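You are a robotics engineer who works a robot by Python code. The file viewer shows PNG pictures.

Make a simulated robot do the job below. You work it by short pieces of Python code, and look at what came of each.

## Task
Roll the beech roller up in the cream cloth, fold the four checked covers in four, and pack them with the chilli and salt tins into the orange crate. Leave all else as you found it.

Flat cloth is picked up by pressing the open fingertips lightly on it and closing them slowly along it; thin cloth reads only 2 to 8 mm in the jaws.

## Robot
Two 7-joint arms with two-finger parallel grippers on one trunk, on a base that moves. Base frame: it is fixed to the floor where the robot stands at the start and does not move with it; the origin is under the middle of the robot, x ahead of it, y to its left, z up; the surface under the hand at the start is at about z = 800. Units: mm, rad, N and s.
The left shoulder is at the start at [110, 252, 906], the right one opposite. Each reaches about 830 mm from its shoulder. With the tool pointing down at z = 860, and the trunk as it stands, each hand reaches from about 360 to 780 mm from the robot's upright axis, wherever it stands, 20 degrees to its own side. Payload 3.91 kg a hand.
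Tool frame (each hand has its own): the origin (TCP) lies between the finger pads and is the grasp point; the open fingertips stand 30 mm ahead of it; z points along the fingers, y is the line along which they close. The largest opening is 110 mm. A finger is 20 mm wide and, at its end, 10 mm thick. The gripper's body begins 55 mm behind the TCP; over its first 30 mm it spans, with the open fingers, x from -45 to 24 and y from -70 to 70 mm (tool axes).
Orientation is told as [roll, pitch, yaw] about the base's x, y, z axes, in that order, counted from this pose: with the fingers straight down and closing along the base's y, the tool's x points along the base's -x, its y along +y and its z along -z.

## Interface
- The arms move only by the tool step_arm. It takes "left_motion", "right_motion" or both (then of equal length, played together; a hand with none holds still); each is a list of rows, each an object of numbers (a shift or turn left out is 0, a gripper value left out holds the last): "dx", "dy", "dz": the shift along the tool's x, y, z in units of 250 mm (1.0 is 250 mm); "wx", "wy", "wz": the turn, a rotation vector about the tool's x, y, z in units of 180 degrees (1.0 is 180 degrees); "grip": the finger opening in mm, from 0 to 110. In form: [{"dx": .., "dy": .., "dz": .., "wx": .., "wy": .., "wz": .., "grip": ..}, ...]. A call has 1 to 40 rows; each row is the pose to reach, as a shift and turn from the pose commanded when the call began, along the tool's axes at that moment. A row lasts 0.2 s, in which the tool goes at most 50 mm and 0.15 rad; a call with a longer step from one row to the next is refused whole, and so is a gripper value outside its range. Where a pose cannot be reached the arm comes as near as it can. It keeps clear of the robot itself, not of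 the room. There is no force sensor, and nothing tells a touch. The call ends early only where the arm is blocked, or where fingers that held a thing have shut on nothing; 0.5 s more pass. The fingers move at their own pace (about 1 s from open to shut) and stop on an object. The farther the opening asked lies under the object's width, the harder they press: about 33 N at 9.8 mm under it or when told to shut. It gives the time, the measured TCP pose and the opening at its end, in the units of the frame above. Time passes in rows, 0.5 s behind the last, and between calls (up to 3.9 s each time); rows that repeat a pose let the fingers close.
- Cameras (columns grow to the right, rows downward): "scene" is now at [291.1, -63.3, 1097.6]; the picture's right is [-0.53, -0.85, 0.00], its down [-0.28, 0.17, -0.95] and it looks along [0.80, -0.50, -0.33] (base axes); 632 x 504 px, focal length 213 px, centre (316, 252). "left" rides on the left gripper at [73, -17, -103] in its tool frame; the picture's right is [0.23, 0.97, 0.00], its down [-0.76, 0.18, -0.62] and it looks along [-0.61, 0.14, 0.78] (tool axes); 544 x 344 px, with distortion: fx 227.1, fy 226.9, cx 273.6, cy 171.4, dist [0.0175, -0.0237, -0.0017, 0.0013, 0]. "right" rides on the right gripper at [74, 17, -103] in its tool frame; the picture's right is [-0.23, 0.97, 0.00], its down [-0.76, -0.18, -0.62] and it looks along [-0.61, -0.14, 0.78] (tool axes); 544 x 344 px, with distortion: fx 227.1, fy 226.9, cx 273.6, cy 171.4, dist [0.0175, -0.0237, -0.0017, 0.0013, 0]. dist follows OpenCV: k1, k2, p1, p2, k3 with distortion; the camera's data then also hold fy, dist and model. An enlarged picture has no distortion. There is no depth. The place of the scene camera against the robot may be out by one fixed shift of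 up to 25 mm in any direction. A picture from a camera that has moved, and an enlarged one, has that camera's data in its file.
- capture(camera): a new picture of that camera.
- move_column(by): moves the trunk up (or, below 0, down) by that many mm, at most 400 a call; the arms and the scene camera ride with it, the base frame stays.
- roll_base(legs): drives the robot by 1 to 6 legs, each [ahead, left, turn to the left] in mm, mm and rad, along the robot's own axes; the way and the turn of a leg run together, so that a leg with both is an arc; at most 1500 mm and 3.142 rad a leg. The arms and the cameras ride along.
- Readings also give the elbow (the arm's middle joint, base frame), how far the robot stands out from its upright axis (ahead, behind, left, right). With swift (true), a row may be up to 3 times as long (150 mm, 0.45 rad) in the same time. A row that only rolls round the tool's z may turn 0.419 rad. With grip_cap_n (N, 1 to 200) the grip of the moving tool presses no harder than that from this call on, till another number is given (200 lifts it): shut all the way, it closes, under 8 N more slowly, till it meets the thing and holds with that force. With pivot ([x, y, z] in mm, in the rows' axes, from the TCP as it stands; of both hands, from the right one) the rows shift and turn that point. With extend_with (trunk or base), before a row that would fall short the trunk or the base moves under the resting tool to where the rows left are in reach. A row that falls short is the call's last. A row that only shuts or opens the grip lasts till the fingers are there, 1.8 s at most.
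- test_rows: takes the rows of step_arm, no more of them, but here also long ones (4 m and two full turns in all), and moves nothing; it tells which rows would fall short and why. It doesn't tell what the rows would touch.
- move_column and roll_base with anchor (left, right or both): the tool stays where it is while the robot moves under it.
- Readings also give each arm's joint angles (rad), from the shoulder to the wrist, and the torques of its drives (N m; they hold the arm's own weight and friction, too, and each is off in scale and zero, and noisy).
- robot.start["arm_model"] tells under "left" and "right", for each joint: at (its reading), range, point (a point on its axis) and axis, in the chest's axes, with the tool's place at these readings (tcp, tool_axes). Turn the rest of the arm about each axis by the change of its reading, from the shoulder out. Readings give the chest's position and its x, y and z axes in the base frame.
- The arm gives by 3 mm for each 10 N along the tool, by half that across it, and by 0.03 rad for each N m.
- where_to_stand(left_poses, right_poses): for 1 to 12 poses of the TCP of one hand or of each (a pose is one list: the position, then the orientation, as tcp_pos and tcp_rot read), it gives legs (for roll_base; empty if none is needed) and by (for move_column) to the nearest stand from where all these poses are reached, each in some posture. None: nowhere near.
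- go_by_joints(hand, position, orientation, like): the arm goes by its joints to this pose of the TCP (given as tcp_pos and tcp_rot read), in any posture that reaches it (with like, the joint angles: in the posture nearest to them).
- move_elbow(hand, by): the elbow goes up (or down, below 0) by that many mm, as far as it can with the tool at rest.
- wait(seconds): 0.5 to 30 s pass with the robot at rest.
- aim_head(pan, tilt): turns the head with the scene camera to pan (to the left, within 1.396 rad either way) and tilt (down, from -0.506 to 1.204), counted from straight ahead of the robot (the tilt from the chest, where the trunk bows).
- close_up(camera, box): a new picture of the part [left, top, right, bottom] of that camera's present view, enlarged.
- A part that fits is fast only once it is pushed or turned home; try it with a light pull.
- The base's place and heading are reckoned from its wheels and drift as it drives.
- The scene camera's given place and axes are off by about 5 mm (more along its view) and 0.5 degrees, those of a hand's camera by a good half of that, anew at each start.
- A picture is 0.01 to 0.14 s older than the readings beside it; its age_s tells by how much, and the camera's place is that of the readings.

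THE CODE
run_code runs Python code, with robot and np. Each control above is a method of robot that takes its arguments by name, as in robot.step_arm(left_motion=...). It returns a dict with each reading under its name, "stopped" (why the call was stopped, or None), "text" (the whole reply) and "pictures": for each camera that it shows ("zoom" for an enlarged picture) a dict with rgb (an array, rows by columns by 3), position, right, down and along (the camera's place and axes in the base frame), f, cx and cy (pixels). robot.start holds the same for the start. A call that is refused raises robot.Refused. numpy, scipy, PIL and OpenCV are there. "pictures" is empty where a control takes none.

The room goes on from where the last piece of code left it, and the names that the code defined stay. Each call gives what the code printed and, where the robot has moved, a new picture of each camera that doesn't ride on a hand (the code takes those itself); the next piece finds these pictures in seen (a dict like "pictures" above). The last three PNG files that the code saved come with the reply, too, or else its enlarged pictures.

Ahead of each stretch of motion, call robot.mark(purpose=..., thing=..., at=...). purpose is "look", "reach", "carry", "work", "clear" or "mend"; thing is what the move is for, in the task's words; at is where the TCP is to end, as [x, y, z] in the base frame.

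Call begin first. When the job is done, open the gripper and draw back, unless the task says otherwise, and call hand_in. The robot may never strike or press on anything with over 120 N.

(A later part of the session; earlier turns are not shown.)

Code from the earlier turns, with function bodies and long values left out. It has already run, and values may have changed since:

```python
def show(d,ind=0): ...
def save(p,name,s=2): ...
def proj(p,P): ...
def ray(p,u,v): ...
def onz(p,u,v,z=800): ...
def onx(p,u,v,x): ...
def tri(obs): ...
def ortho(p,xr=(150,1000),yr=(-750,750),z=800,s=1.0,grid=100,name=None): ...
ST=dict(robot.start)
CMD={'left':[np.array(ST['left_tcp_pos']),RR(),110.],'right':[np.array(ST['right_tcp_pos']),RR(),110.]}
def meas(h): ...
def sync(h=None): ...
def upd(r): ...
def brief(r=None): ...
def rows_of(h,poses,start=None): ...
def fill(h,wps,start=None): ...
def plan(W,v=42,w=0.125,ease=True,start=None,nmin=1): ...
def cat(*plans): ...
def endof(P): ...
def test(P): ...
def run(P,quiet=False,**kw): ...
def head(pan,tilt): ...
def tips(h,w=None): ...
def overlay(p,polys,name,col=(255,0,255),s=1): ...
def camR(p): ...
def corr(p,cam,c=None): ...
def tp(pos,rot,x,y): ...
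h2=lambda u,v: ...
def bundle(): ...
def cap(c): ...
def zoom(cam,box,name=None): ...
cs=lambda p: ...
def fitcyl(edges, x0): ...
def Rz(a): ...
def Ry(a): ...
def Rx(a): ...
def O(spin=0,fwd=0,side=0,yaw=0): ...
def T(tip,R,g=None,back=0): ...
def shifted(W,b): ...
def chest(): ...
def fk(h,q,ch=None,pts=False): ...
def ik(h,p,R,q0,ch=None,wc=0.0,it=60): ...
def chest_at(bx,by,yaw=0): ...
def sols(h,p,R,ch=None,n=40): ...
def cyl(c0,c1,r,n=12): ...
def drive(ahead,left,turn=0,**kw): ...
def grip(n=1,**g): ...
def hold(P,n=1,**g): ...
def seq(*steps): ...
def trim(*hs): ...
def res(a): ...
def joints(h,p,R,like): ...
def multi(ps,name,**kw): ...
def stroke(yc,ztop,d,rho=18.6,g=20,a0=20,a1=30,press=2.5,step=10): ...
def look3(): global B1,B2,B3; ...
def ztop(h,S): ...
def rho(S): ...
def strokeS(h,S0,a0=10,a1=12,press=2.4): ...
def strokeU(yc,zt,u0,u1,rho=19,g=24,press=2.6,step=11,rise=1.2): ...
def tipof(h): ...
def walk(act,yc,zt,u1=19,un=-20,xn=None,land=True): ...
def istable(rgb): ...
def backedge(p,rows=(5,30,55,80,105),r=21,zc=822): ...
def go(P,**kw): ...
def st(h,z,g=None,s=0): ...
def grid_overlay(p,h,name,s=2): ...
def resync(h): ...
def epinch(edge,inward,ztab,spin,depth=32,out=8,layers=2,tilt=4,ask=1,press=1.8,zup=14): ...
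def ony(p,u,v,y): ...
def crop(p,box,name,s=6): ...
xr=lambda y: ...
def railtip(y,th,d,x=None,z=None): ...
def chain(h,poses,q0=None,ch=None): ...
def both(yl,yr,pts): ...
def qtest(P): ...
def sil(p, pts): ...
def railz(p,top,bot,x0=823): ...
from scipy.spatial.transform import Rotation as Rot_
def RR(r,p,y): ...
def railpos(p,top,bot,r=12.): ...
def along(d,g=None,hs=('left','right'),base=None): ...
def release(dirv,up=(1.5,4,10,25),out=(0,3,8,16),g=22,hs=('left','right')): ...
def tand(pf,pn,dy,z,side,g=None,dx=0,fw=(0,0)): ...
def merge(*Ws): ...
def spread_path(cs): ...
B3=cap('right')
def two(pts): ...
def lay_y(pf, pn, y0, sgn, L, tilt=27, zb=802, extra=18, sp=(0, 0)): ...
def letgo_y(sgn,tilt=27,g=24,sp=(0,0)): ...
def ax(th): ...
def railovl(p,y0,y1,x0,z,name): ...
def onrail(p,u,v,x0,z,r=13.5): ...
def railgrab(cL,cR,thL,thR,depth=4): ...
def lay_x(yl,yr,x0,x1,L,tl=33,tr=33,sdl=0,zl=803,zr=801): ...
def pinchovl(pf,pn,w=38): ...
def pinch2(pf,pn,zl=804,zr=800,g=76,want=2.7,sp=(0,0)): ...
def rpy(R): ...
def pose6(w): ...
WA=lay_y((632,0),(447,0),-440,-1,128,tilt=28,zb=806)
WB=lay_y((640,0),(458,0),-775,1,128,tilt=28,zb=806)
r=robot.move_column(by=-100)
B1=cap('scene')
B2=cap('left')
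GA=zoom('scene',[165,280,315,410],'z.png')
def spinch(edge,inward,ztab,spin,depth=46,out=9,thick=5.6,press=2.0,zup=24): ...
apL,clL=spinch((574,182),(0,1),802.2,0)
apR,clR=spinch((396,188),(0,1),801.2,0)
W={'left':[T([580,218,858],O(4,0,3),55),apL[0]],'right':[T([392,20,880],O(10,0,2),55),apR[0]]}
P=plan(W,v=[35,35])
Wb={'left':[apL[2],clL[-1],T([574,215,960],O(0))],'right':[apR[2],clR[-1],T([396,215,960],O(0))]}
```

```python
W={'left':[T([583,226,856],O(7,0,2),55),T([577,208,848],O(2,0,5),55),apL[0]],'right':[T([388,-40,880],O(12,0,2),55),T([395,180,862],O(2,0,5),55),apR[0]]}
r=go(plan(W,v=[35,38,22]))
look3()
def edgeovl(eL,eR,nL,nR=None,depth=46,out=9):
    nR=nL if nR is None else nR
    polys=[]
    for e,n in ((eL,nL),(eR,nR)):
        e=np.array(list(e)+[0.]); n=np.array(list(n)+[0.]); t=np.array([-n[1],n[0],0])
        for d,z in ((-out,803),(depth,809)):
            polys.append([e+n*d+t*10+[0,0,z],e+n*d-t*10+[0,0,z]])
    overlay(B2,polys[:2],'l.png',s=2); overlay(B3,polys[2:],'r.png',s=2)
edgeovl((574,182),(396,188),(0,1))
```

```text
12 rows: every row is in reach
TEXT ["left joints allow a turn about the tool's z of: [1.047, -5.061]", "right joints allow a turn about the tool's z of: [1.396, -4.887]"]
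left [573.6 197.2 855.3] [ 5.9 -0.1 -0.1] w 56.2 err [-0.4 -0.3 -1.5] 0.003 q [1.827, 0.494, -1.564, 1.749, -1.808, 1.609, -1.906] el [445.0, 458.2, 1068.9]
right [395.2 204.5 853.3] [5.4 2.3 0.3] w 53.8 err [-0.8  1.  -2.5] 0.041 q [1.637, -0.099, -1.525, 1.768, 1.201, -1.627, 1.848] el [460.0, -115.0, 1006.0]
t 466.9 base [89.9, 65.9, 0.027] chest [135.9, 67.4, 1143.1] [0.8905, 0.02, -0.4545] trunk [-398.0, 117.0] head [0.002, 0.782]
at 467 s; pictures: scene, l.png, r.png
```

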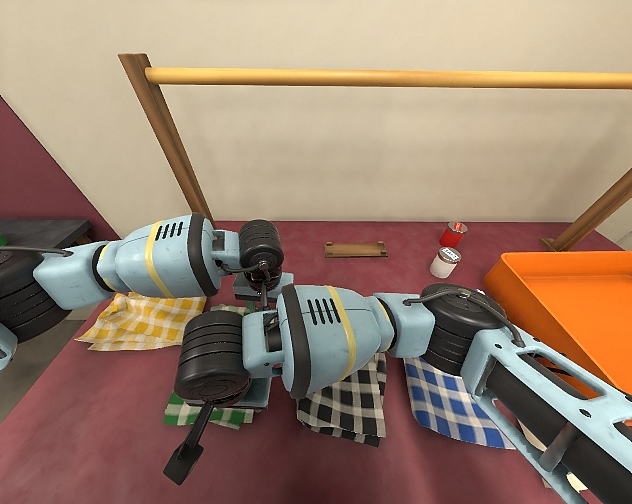

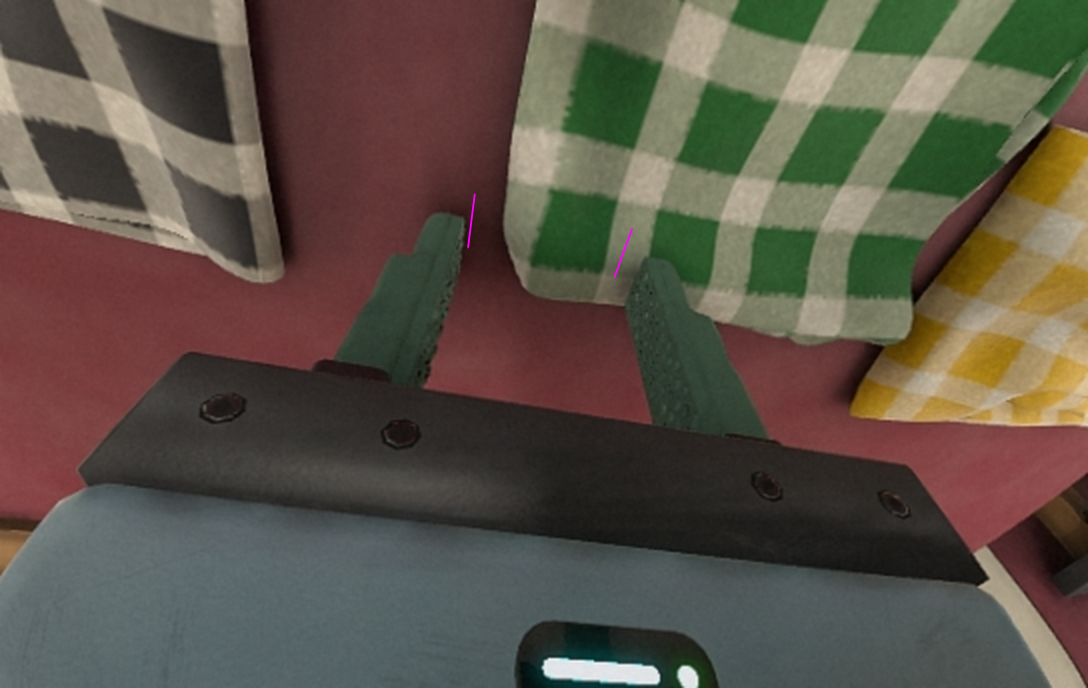

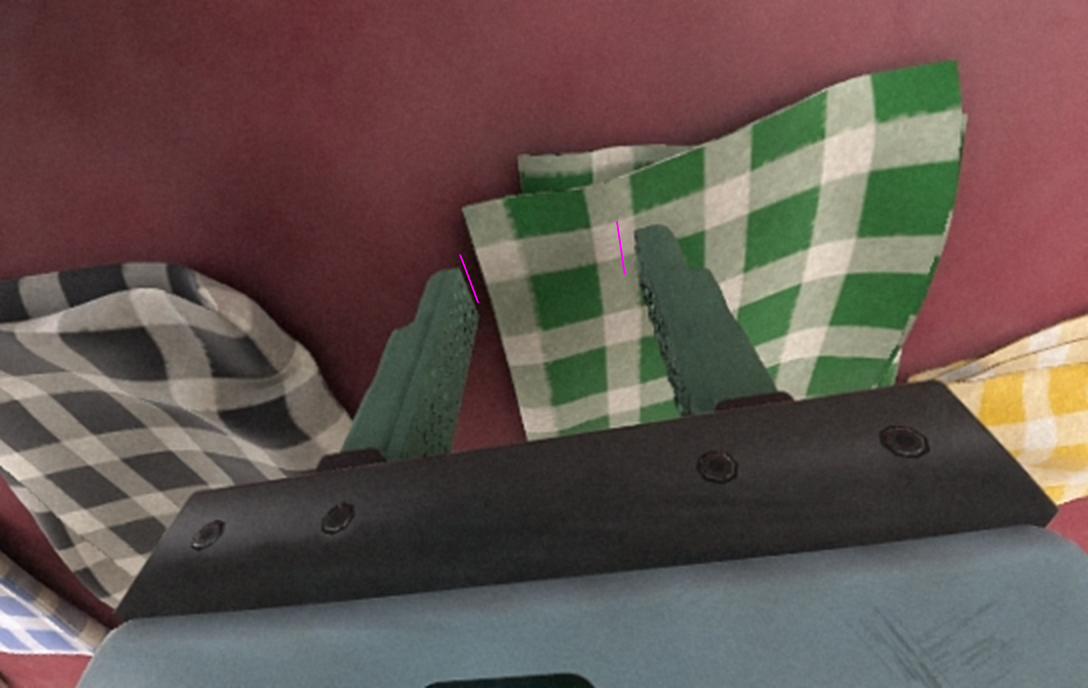

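```python
def hard(*hs):
    for h in hs:
        p,R=meas(h); CMD[h]=[p.copy(),R.copy(),CMD[h][2]]
hard('right'); trim('left')
apL,clL=spinch((574,183),(0,1),802.2,0,depth=46); apR,clR=spinch((395,186),(0,1),801.2,0,depth=50)
r=go(plan({'left':apL[1:],'right':apR[1:]},v=[10,4]))
look3()
```

```text
5 rows: every row is in reach
TEXT ["left joints allow a turn about the tool's z of: [1.047, -5.061]", "right joints allow a turn about the tool's z of: [1.396, -4.887]"]
left [574.  198.7 837. ] [ 5.7 -0.2 -0.1] w 55.6 err [0.  0.2 4.2] 0.004 q [1.798, 0.492, -1.58, 1.73, -1.841, 1.574, -1.915] el [443.0, 457.2, 1059.0]
right [394.8 203.2 834.6] [ 5.7 -0.1 -0.2] w 57.8 err [-0.2 -0.5  2.7] 0.006 q [1.614, -0.091, -1.569, 1.775, 1.129, -1.599, 1.862] el [457.0, -117.1, 997.9]
t 468.0 base [89.9, 65.9, 0.027] chest [135.0, 67.4, 1143.1] [0.891, 0.0201, -0.4536] trunk [-398.0, 117.0] head [0.002, 0.782]
at 468 s; pictures: scene, l.png, r.png
```

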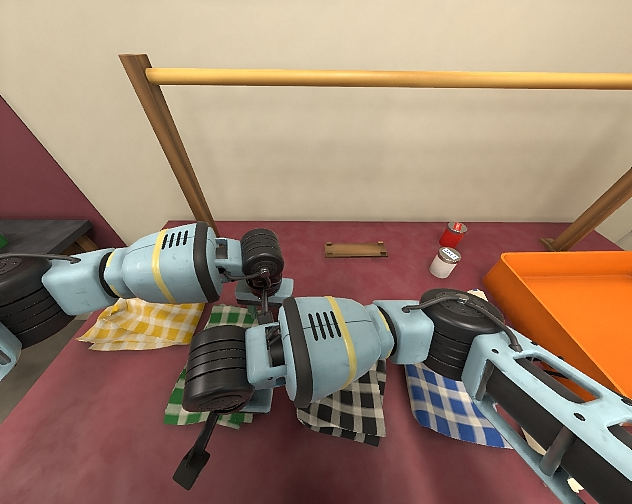

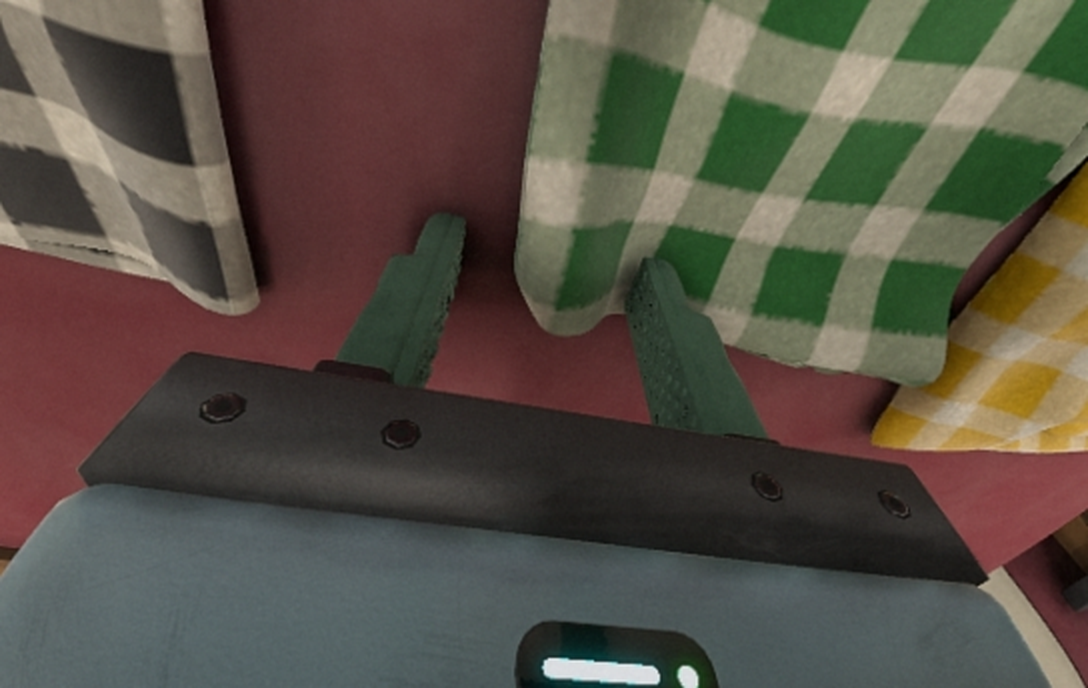

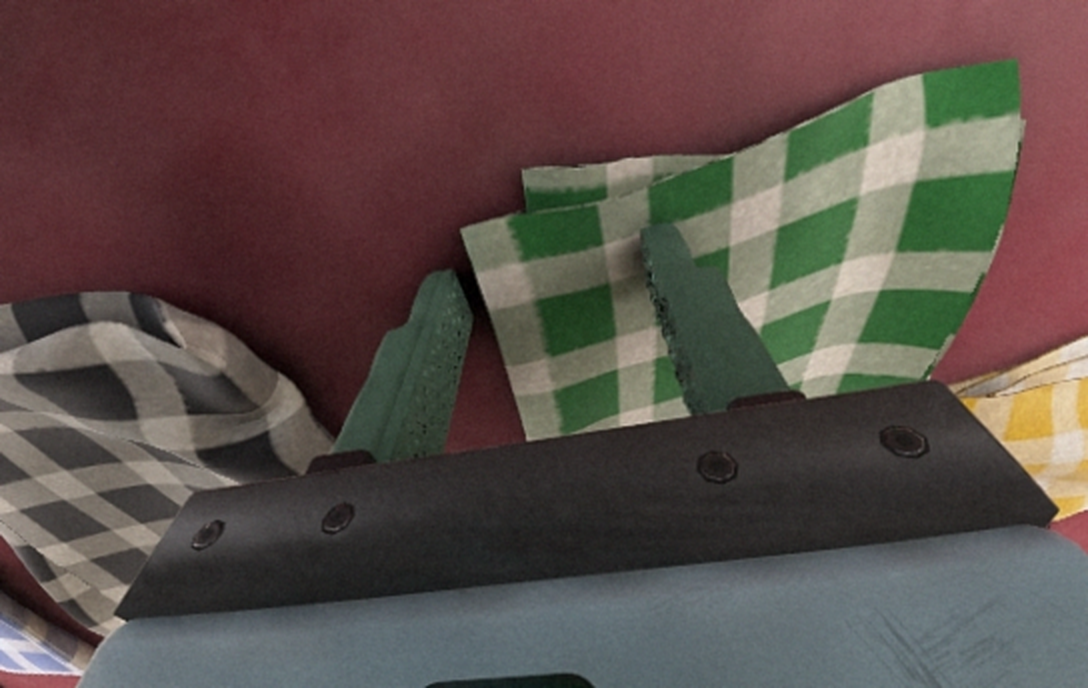

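```python
def dzw(ws,dz): return [(w[0]+np.array([0,0,dz]),w[1],w[2]) for w in ws]
P={'left':dzw(clL,1.8),'right':dzw(clR,0.4)}
r=run(P)
robot.mark(purpose='carry',thing='green checked cover',at=[574,235,1080])
tl,tr=tipof('left'),tipof('right')
W={'left':[T(tl+[0,0,10],O(0,0,10)),T(tl+[0,8,45],O(0,0,6))],'right':[T(tr+[0,0,10],O(0,0,10)),T(tr+[0,5,45],O(0,0,6))]}
r=go(plan(W,v=[8,14]))
look3()
```

```text
TEXT ["left joints allow a turn about the tool's z of: [1.047, -5.061]", "right joints allow a turn about the tool's z of: [1.571, -4.887]"]
left [573.3 221.  838.4] [11.  -0.2 -0.1] w 4.0 err [-0.7  0.7  0.1] 0.003 q [1.824, 0.508, -1.611, 1.744, -1.855, 1.641, -1.911] el [443.0, 462.1, 1064.9]
right [395.6 226.6 836.6] [11.2  0.  -0.3] w 6.0 err [ 0.6 -0.7  0.7] 0.006 q [1.606, -0.108, -1.559, 1.754, 1.094, -1.517, 1.859] el [454.8, -111.9, 994.1]
t 470.3 base [89.9, 65.9, 0.027] chest [136.0, 67.3, 1142.1] [0.8899, 0.02, -0.4556] trunk [-398.0, 117.0] head [0.002, 0.782]
5 rows: every row is in reach
TEXT ["left joints allow a turn about the tool's z of: [1.047, -5.061]", "right joints allow a turn about the tool's z of: [1.222, -4.887]"]
left [574.  230.9 884.4] [ 6.1  0.  -0.2] w 4.0 err [0.  0.  0.7] 0.004 q [1.873, 0.588, -1.531, 1.81, -1.763, 1.649, -1.948] el [434.2, 485.8, 1084.0]
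right [395.5 234.1 881.2] [ 6.3  0.  -0.3] w 4.8 err [ 0.5 -0.8 -0.1] 0.007 q [1.681, -0.19, -1.487, 1.707, 1.199, -1.658, 1.873] el [459.0, -85.0, 1021.0]
t 471.8 base [89.9, 65.9, 0.027] chest [136.0, 67.3, 1142.1] [0.8899, 0.02, -0.4556] trunk [-398.0, 117.0] head [0.002, 0.782]
at 472 s; pictures: scene, l.png, r.png
```

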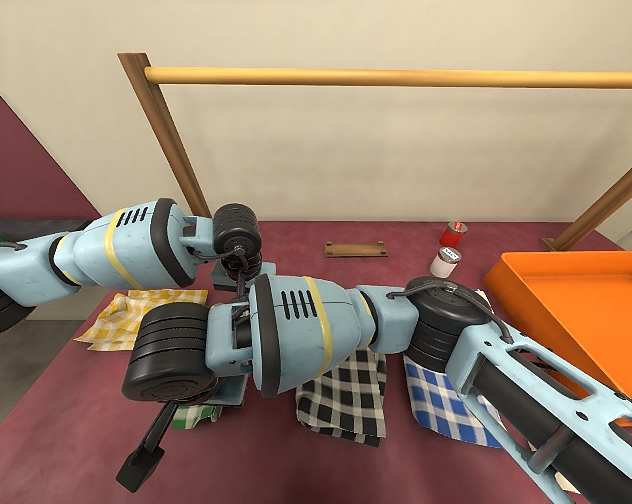

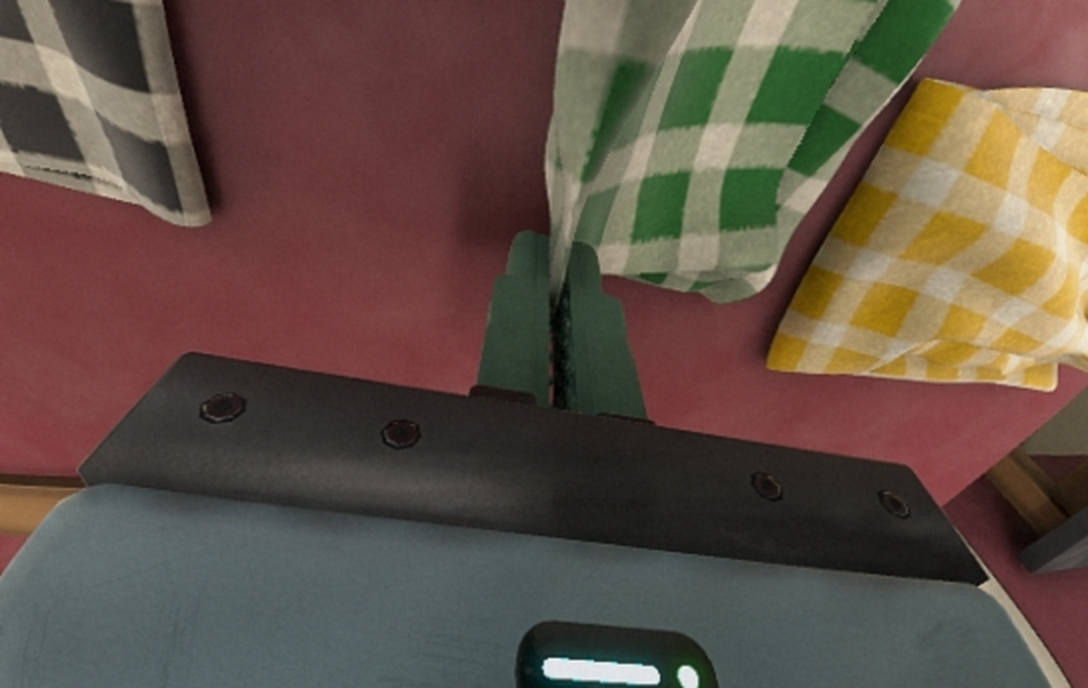

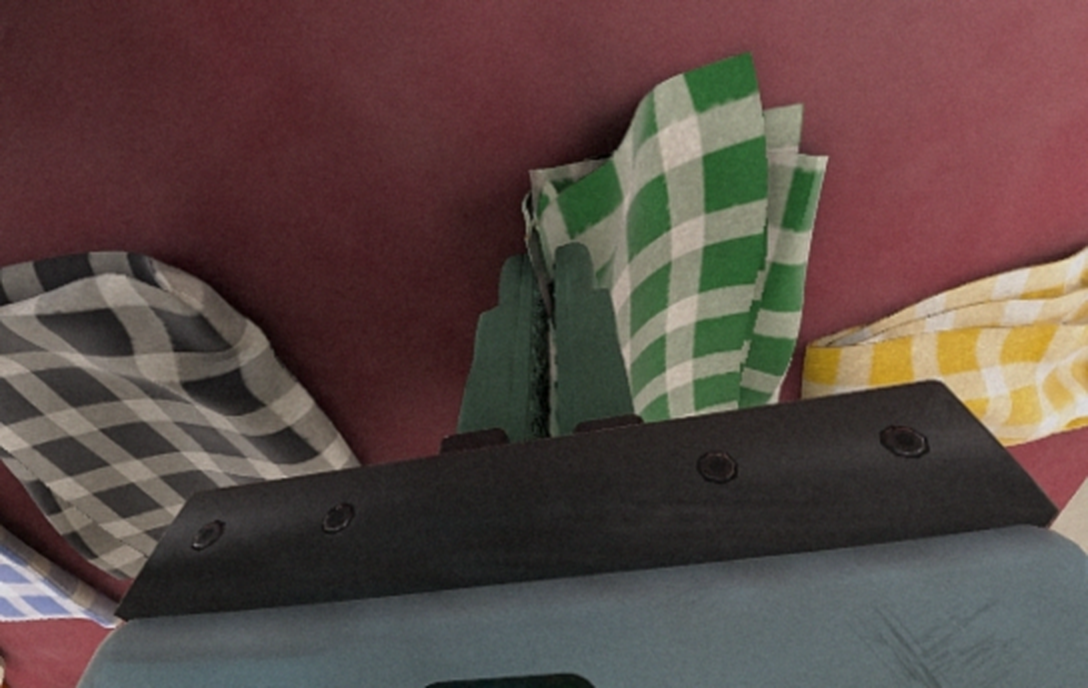

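```python
for q in [(360,204,808),(360,230,810),(360,232,830),(360,232,850),(360,232,870),(378,232,850),(378,232,880),(372,345,808),(378,345,808),(378,320,808),(372,320,815)]:
    print(q,(np.array(proj(B3,np.array(q,float)))*2).round(0))
GC=zoom('right',[235,60,335,150],'z.png')
GD=zoom('scene',[150,385,250,445],'z2.png')
```

```text
(360, 204, 808) [420. 160.]
(360, 230, 810) [490. 141.]
(360, 232, 830) [497. 155.]
(360, 232, 850) [499. 175.]
(360, 232, 870) [501. 200.]
(378, 232, 850) [517. 234.]
(378, 232, 880) [523. 283.]
(372, 345, 808) [815.  84.]
(378, 345, 808) [813. 102.]
(378, 320, 808) [744. 121.]
(372, 320, 815) [754. 107.]
at 472 s; pictures: z.png, z2.png
```

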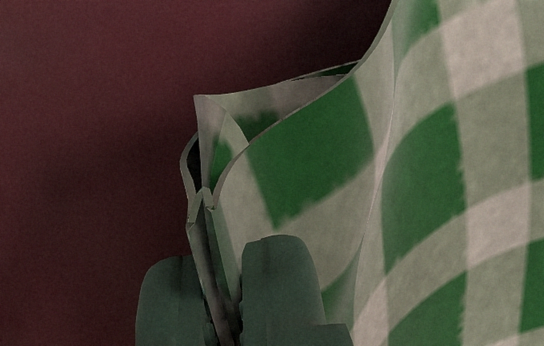

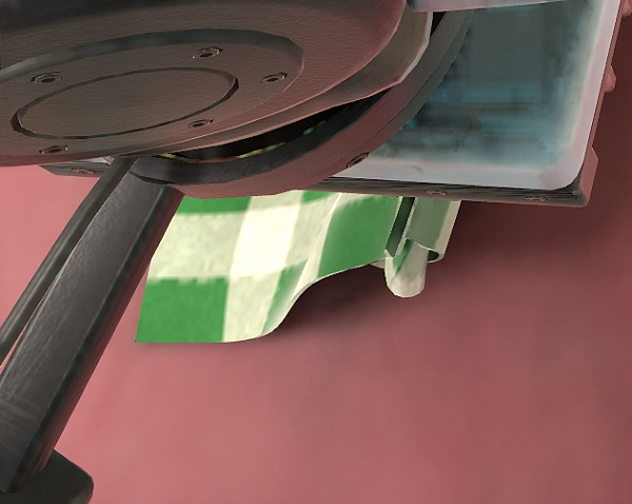

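```python
tl,tr=tipof('left'),tipof('right')
W={'left':[T(tl+[0,14,42],O(0,0,4))],'right':[T(tr+[0,13,42],O(0,0,4))]}
r=go(plan(W,v=12))
look3()
GC=zoom('right',[235,60,335,150],'z.png')
```

```text
5 rows: every row is in reach
TEXT ["left joints allow a turn about the tool's z of: [0.873, -5.061]", "right joints allow a turn about the tool's z of: [1.047, -4.887]"]
left [573.6 246.  926.4] [ 4.2 -0.2 -0.2] w 4.0 err [-0.4  0.1  0.7] 0.006 q [1.922, 0.648, -1.477, 1.847, -1.689, 1.684, -1.977] el [426.0, 503.1, 1104.0]
right [395.1 247.6 924.4] [ 4.3  0.1 -0.4] w 4.8 err [ 0.1 -1.3  1.1] 0.009 q [1.78, -0.26, -1.445, 1.642, 1.306, -1.705, 1.888] el [461.1, -63.1, 1058.0]
t 473.3 base [89.9, 65.9, 0.027] chest [135.7, 67.5, 1144.0] [0.8914, 0.02, -0.4529] trunk [-398.0, 117.0] head [0.002, 0.782]
at 473 s; pictures: scene, l.png, r.png, z.png
```

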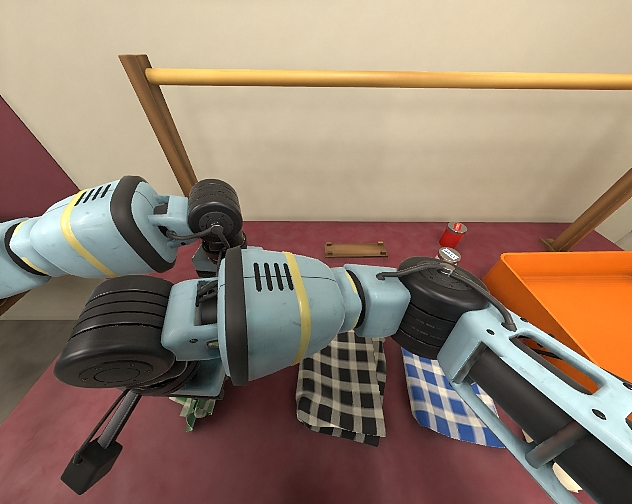

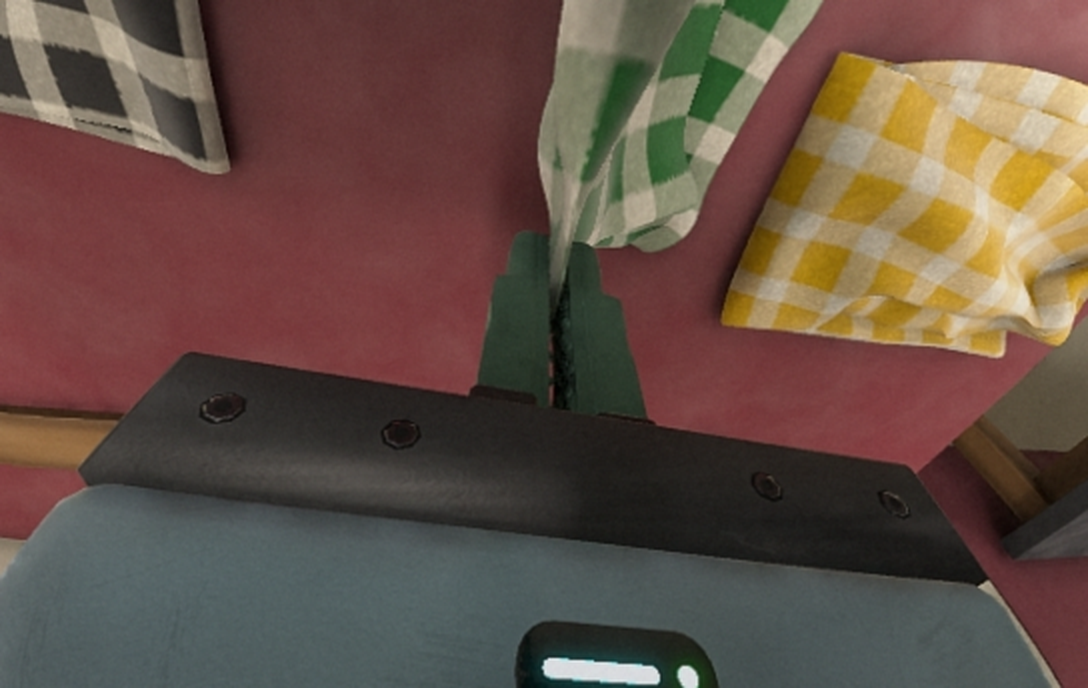

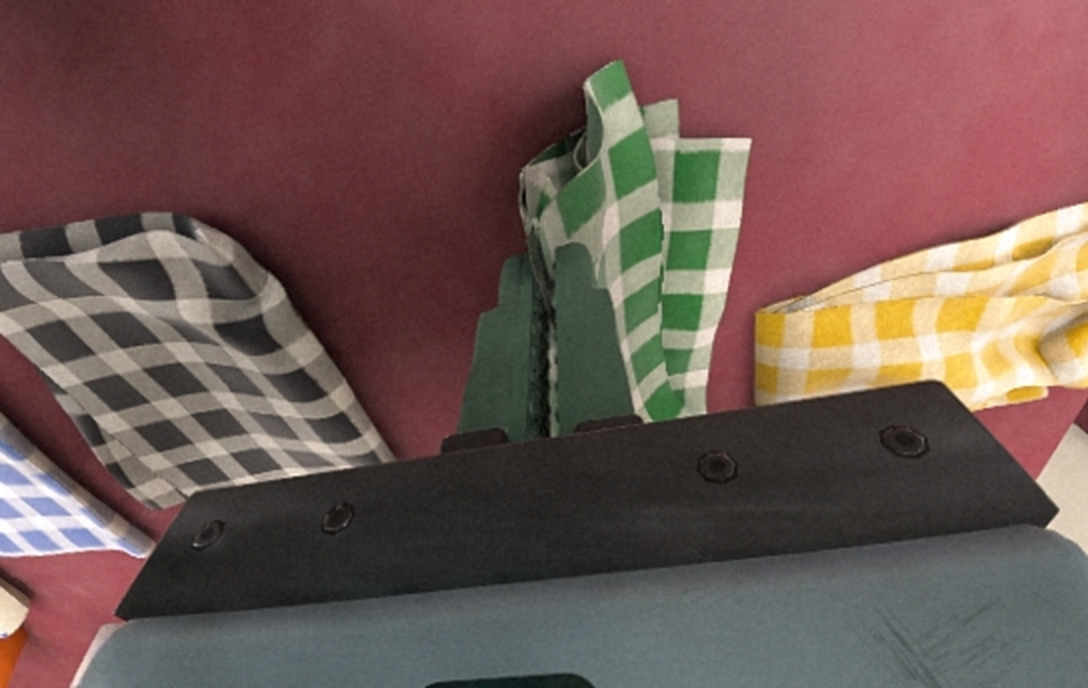

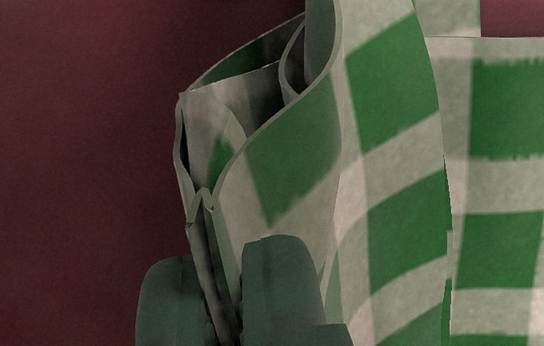

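```python
ZT={'left':803.5,'right':801.5}
robot.mark(purpose='mend',thing='green checked cover',at=[574,186,843])
pts=[(236,872,14),(214,838,23),(198,817,27)]
W={'left':[T([574,y,z+1.5],O(0,0,s)) for y,z,s in pts],'right':[T([395,y+2,z-0.5],O(0,0,s)) for y,z,s in pts]}
r=go(plan(W,v=[16,20,14]))
P1=letgo_y(-1)
P1={h:P1[h][:5] for h in P1}
W={'left':[T([578,165,880],O(20,0,6),40),T([590,290,930],O(110),45)],'right':[T([400,150,880],O(15,0,6),40),T([440,40,930],O(60),45)]}
P=cat(P1,plan(W,start=endof(P1),v=35,w=0.14))
r=go(P)
look3()
GA=zoom('scene',[150,290,320,440],'z.png')
ortho(GA,xr=(330,660),yr=(100,400),z=812,s=2.2,grid=50,name='o.png');
```

```text
8 rows: every row is in reach
TEXT ["left joints allow a turn about the tool's z of: [1.222, -4.887]", "right joints allow a turn about the tool's z of: [1.745, -4.363]"]
left [574.1 184.9 845.3] [26.8  0.1 -0.1] w 4.0 err [0.1 0.5 0.1] 0.004 q [1.958, 0.243, -1.822, 1.574, -1.766, 1.756, -1.808] el [475.0, 378.9, 1099.2]
right [395.1 185.5 843.2] [27.1 -0.1 -0.2] w 4.8 err [ 0.1 -0.9 -0. ] 0.004 q [1.525, 0.162, -1.529, 2.035, 0.96, -1.297, 1.848] el [449.8, -202.0, 971.0]
t 475.4 base [89.9, 65.9, 0.027] chest [135.9, 67.6, 1143.4] [0.8908, 0.02, -0.454] trunk [-398.0, 117.0] head [0.002, 0.782]
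20 rows: every row is in reach
TEXT ["left joints allow a turn about the tool's z of: [2.793, -3.142]", "right joints allow a turn about the tool's z of: [2.269, -3.665]"]
left [590.  290.1 960.4] [  0.1   0.1 110. ] w 45.0 err [-0.   0.1  0.4] 0.003 q [2.002, 0.768, -1.471, 1.808, -1.58, 1.646, -0.206] el [402.9, 535.1, 1128.0]
right [439.6  38.5 959.4] [ 0.5 -0.2 59.8] w 44.8 err [-0.4 -1.5 -0.6] 0.011 q [1.89, 0.351, -1.381, 2.149, 1.531, -1.754, 0.761] el [481.1, -263.0, 1091.9]
t 479.8 base [89.9, 65.9, 0.027] chest [135.9, 67.4, 1143.8] [0.8911, 0.02, -0.4534] trunk [-398.0, 117.0] head [0.002, 0.782]
at 480 s; pictures: scene, r.png, z.png, o.png
```

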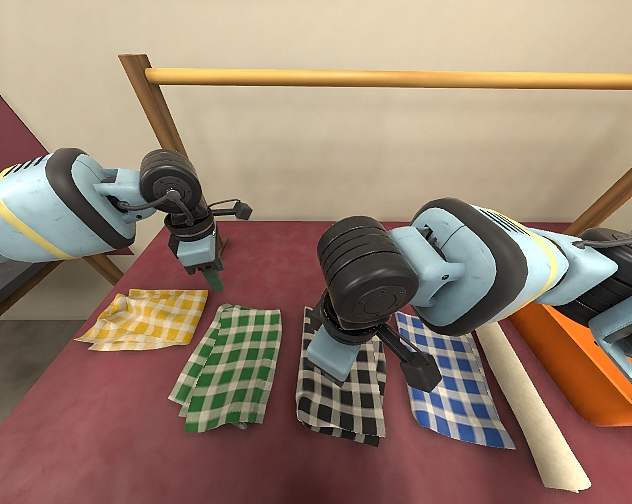

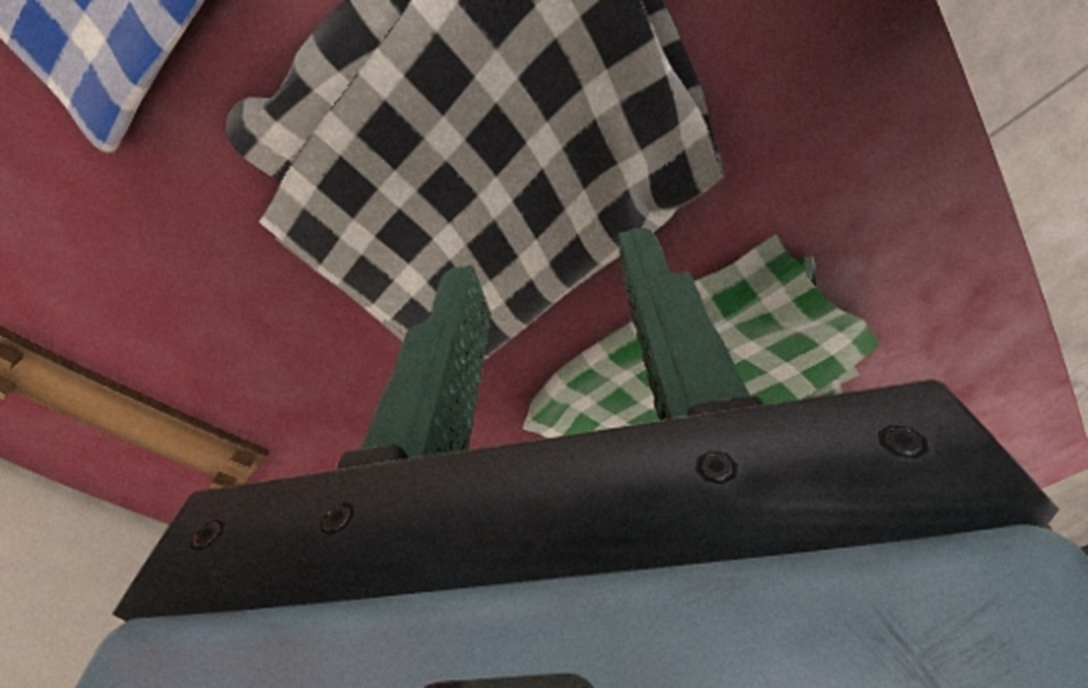

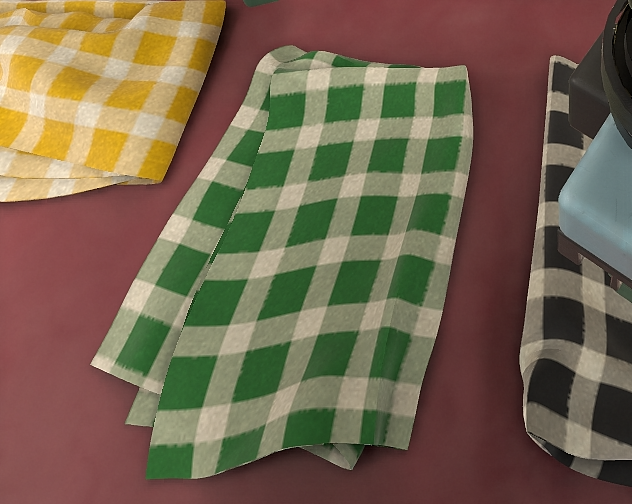

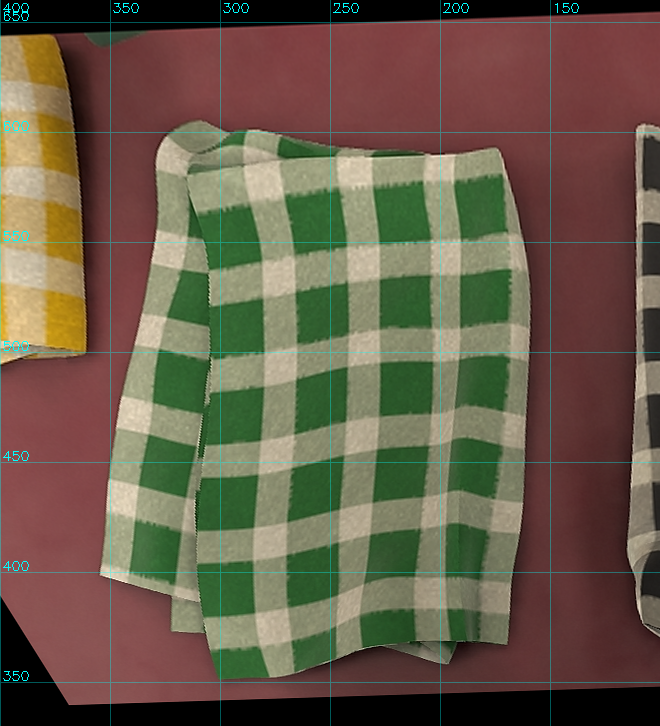

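```python
apL,clL=spinch((395,341),(0.97,-0.25),802.6,255.5,depth=24,out=8,thick=1.5,press=1.8,zup=22)
W={'left':[T([500,335,900],O(185),36),apL[0]],'right':[T([425,120,890],O(80),60),T([415,171,840],O(90),60)]}
P=plan(W,v=[35,25],w=0.145)
Wb={'left':[apL[2],clL[-1],T([385,320,812],O(270,10))],'right':[T([415,171,803],O(90),60)]*3}
t=qtest(seq((W,dict(v=80,w=.35)),(Wb,dict(v=80,w=.3)))); print(t,len(P['left']))
if 'short' not in t:
    robot.mark(purpose='mend',thing='green checked cover',at=[403,339,832])
    r=go(P); look3()
    e=np.array([395,341,804.]); n=np.array([0.97,-0.25,0]); tt=np.array([0.25,0.97,0])
    overlay(B2,[[e+n*d+tt*10,e+n*d-tt*10] for d in (-8,24)],'l.png',s=2)
    overlay(B3,[[[x,161,808],[x,181,808]] for x in (380,450)],'r.png',s=2)
```

```text
left hand would fall short: row 24, 25 (row 24: joint 4 at its end (1 is at the shoulder); short by 21.0 mm and 0.14 rad; the last pose is in reach with the trunk moved by 50.0 mm; with extend_with the robot looks for a place from which the rows are in reach) 19
at 480 s; pictures: scene
```

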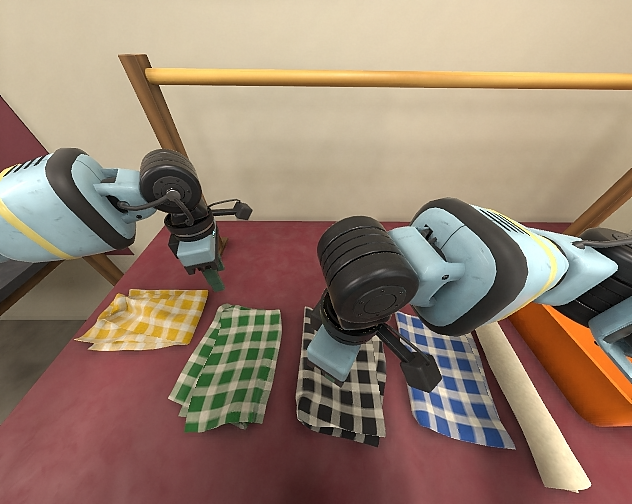

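```python
import inspect
look3()
ortho(B1,(300,700),(-400,650),803,1.2,50,'o.png')
brief()
```

```text
left [590.  290.1 960.4] [  0.1   0.1 110. ] w 45.0 err [-0.   0.1  0.4] 0.003 q [2.002, 0.768, -1.471, 1.808, -1.58, 1.646, -0.206] el [402.9, 535.1, 1128.0]
right [439.6  38.5 959.4] [ 0.5 -0.2 59.8] w 44.8 err [-0.4 -1.5 -0.6] 0.011 q [1.89, 0.351, -1.381, 2.149, 1.531, -1.754, 0.761] el [481.1, -263.0, 1091.9]
t 479.8 base [89.9, 65.9, 0.027] chest [135.9, 67.4, 1143.8] [0.8911, 0.02, -0.4534] trunk [-398.0, 117.0] head [0.002, 0.782]
at 480 s; pictures: l.png, r.png, o.png
```

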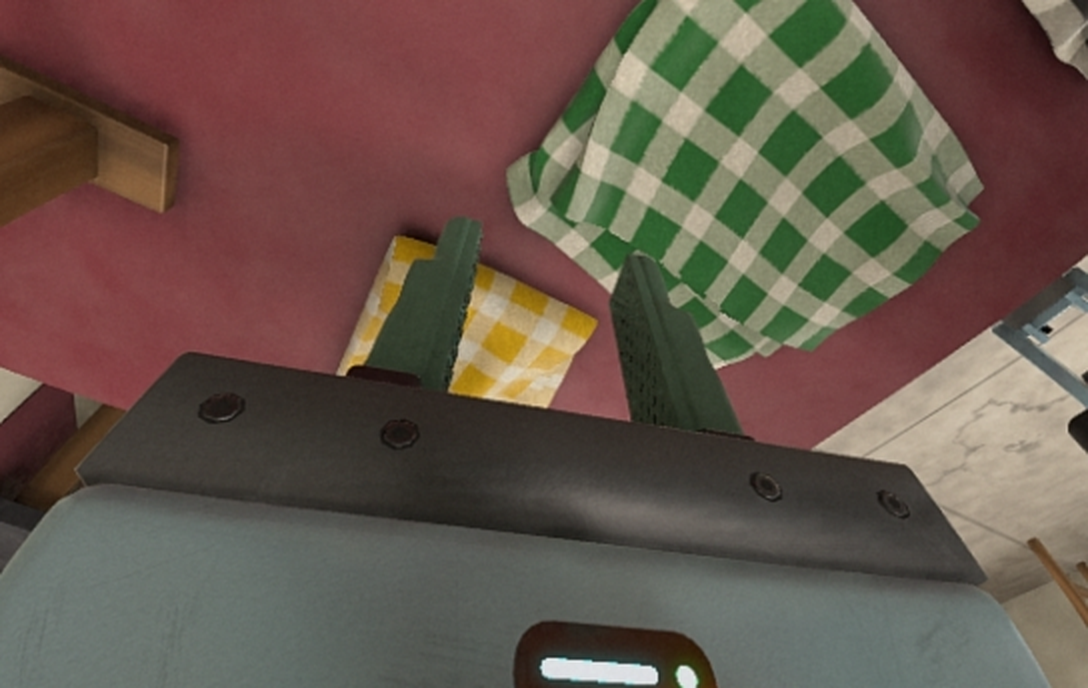

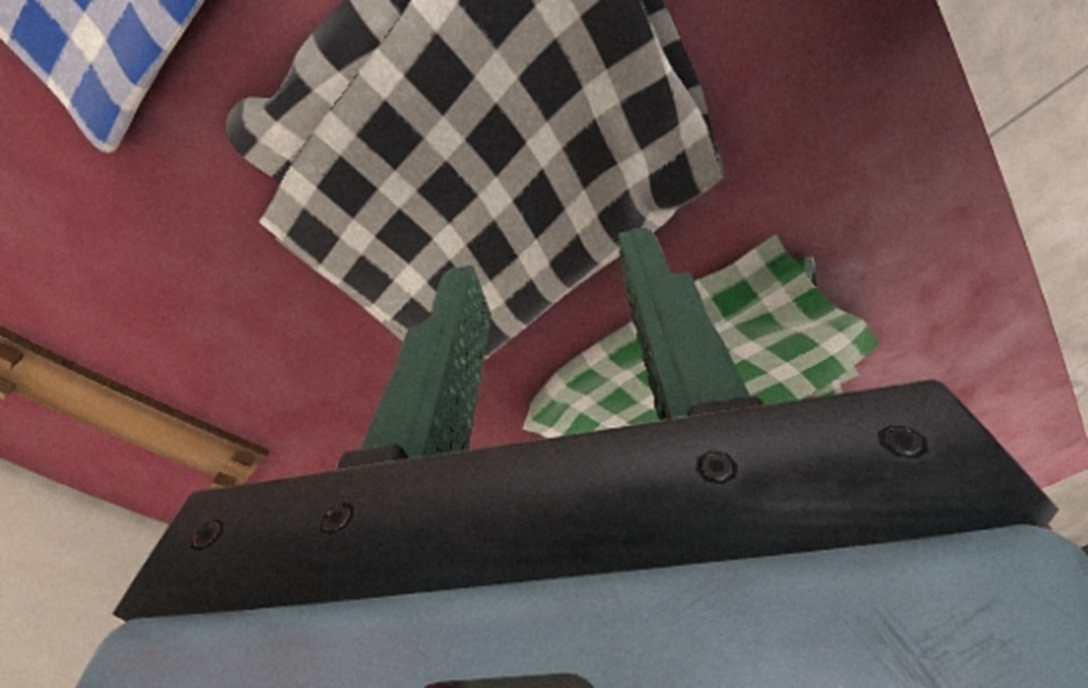

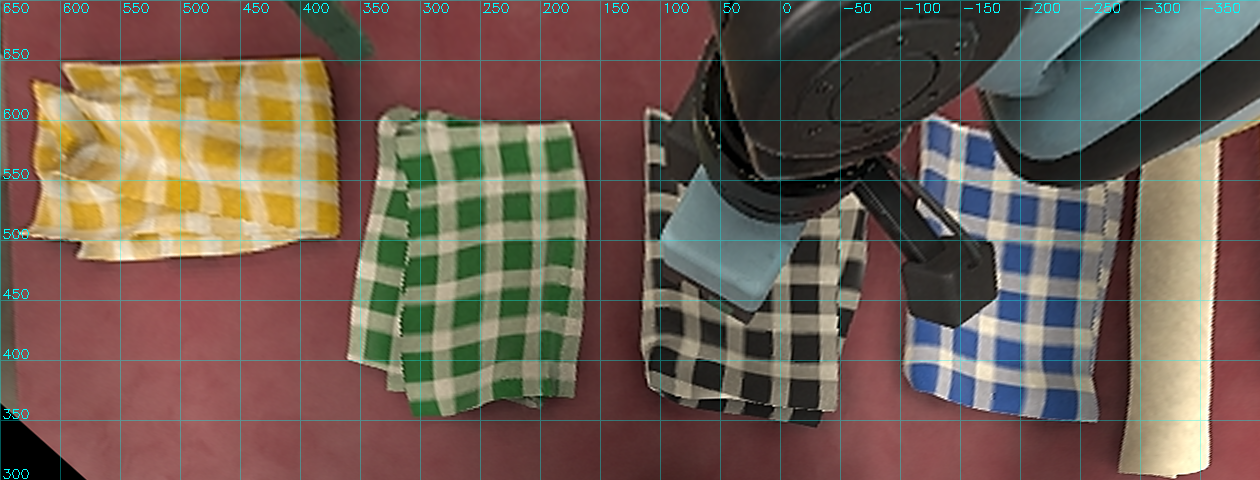

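```python
save(B1,'s.png')
print(B1['position'])
pts=np.array([[340,370,803],[620,370,803],[620,150,803],[340,150,803]])
uv=proj(B1,pts); print(uv)
Zg=zoom('scene',[int(uv[:,0].min()),int(uv[:,1].min()),int(uv[:,0].max()),int(uv[:,1].max())],'zg.png')
pts=np.array([[470,640,803],[660,640,803],[660,350,803],[470,350,803]])
uv=proj(B1,pts); print(uv)
Zy=zoom('scene',[int(uv[:,0].min()),int(uv[:,1].min()),int(uv[:,0].max()),int(uv[:,1].max())],'zy.png')
```

```text
[ 314.5   76.7 1290.5]
[[143.2 440.1]
 [207.7 299.7]
 [290.4 302.2]
 [271.1 445.6]]
[[ 57.2 355.2]
 [118.1 284.5]
 [220.5 287.6]
 [189.4 360. ]]
at 480 s; pictures: s.png, zg.png, zy.png
```

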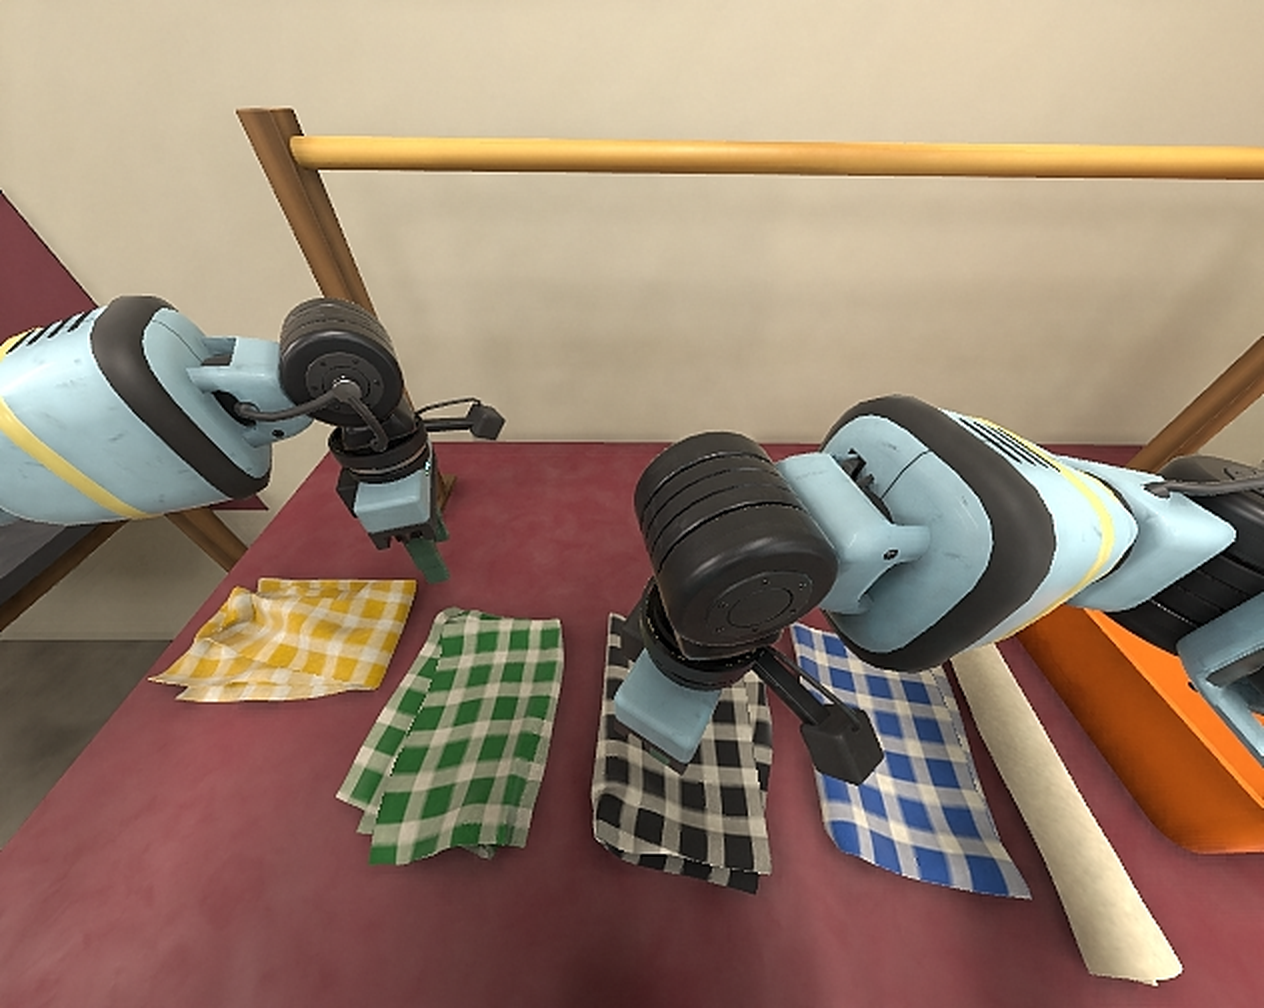

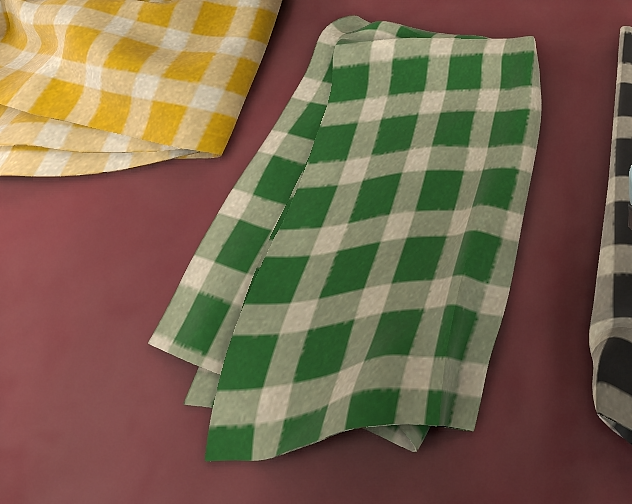

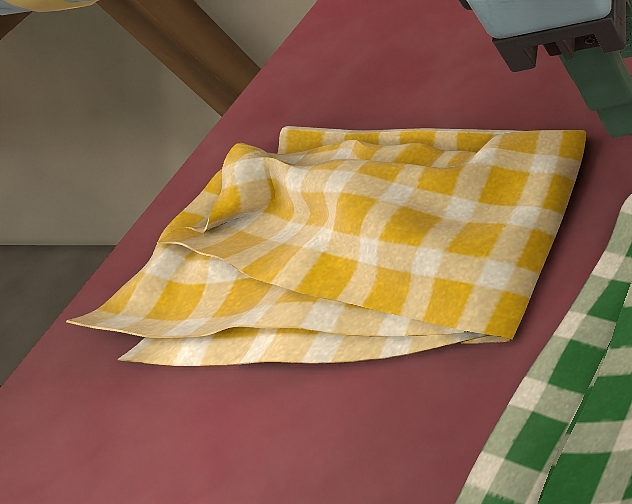

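```python
ortho(Zg,(330,630),(140,380),803,3,20,'o.png')
for sp in (187,7):
    ap,cl=spinch((413,352.5),(0.12,-1),802.6,sp,depth=22,out=8,thick=1.5,press=1.8)
    tipc=cl[-1][0]+30*cl[-1][1][:,2]; print(sp,tipc.round(1))
    Wl=[ap[0]]; Wr=[T([415,171,828],O(90),60)]
    P=seq(({'left':Wl,'right':Wr},{}),({'left':ap[1:],'right':[T([415,171,809],O(90),60),T([415,171,803],O(90),60)]},dict(v=[12,4])))
    P=cat(P,{'left':cl})
    e=cl[-1]
    P=cat(P,plan({'left':[(e[0]+np.array([-26,-10,3]),e[1],1)]},v=10,start=endof(P)))
    print(qtest(P))
```

```text
187 [415.3 333.6 803.5]
every row is in reach
7 [415.3 333.6 803.5]
every row is in reach
at 480 s; pictures: scene, o.png
```

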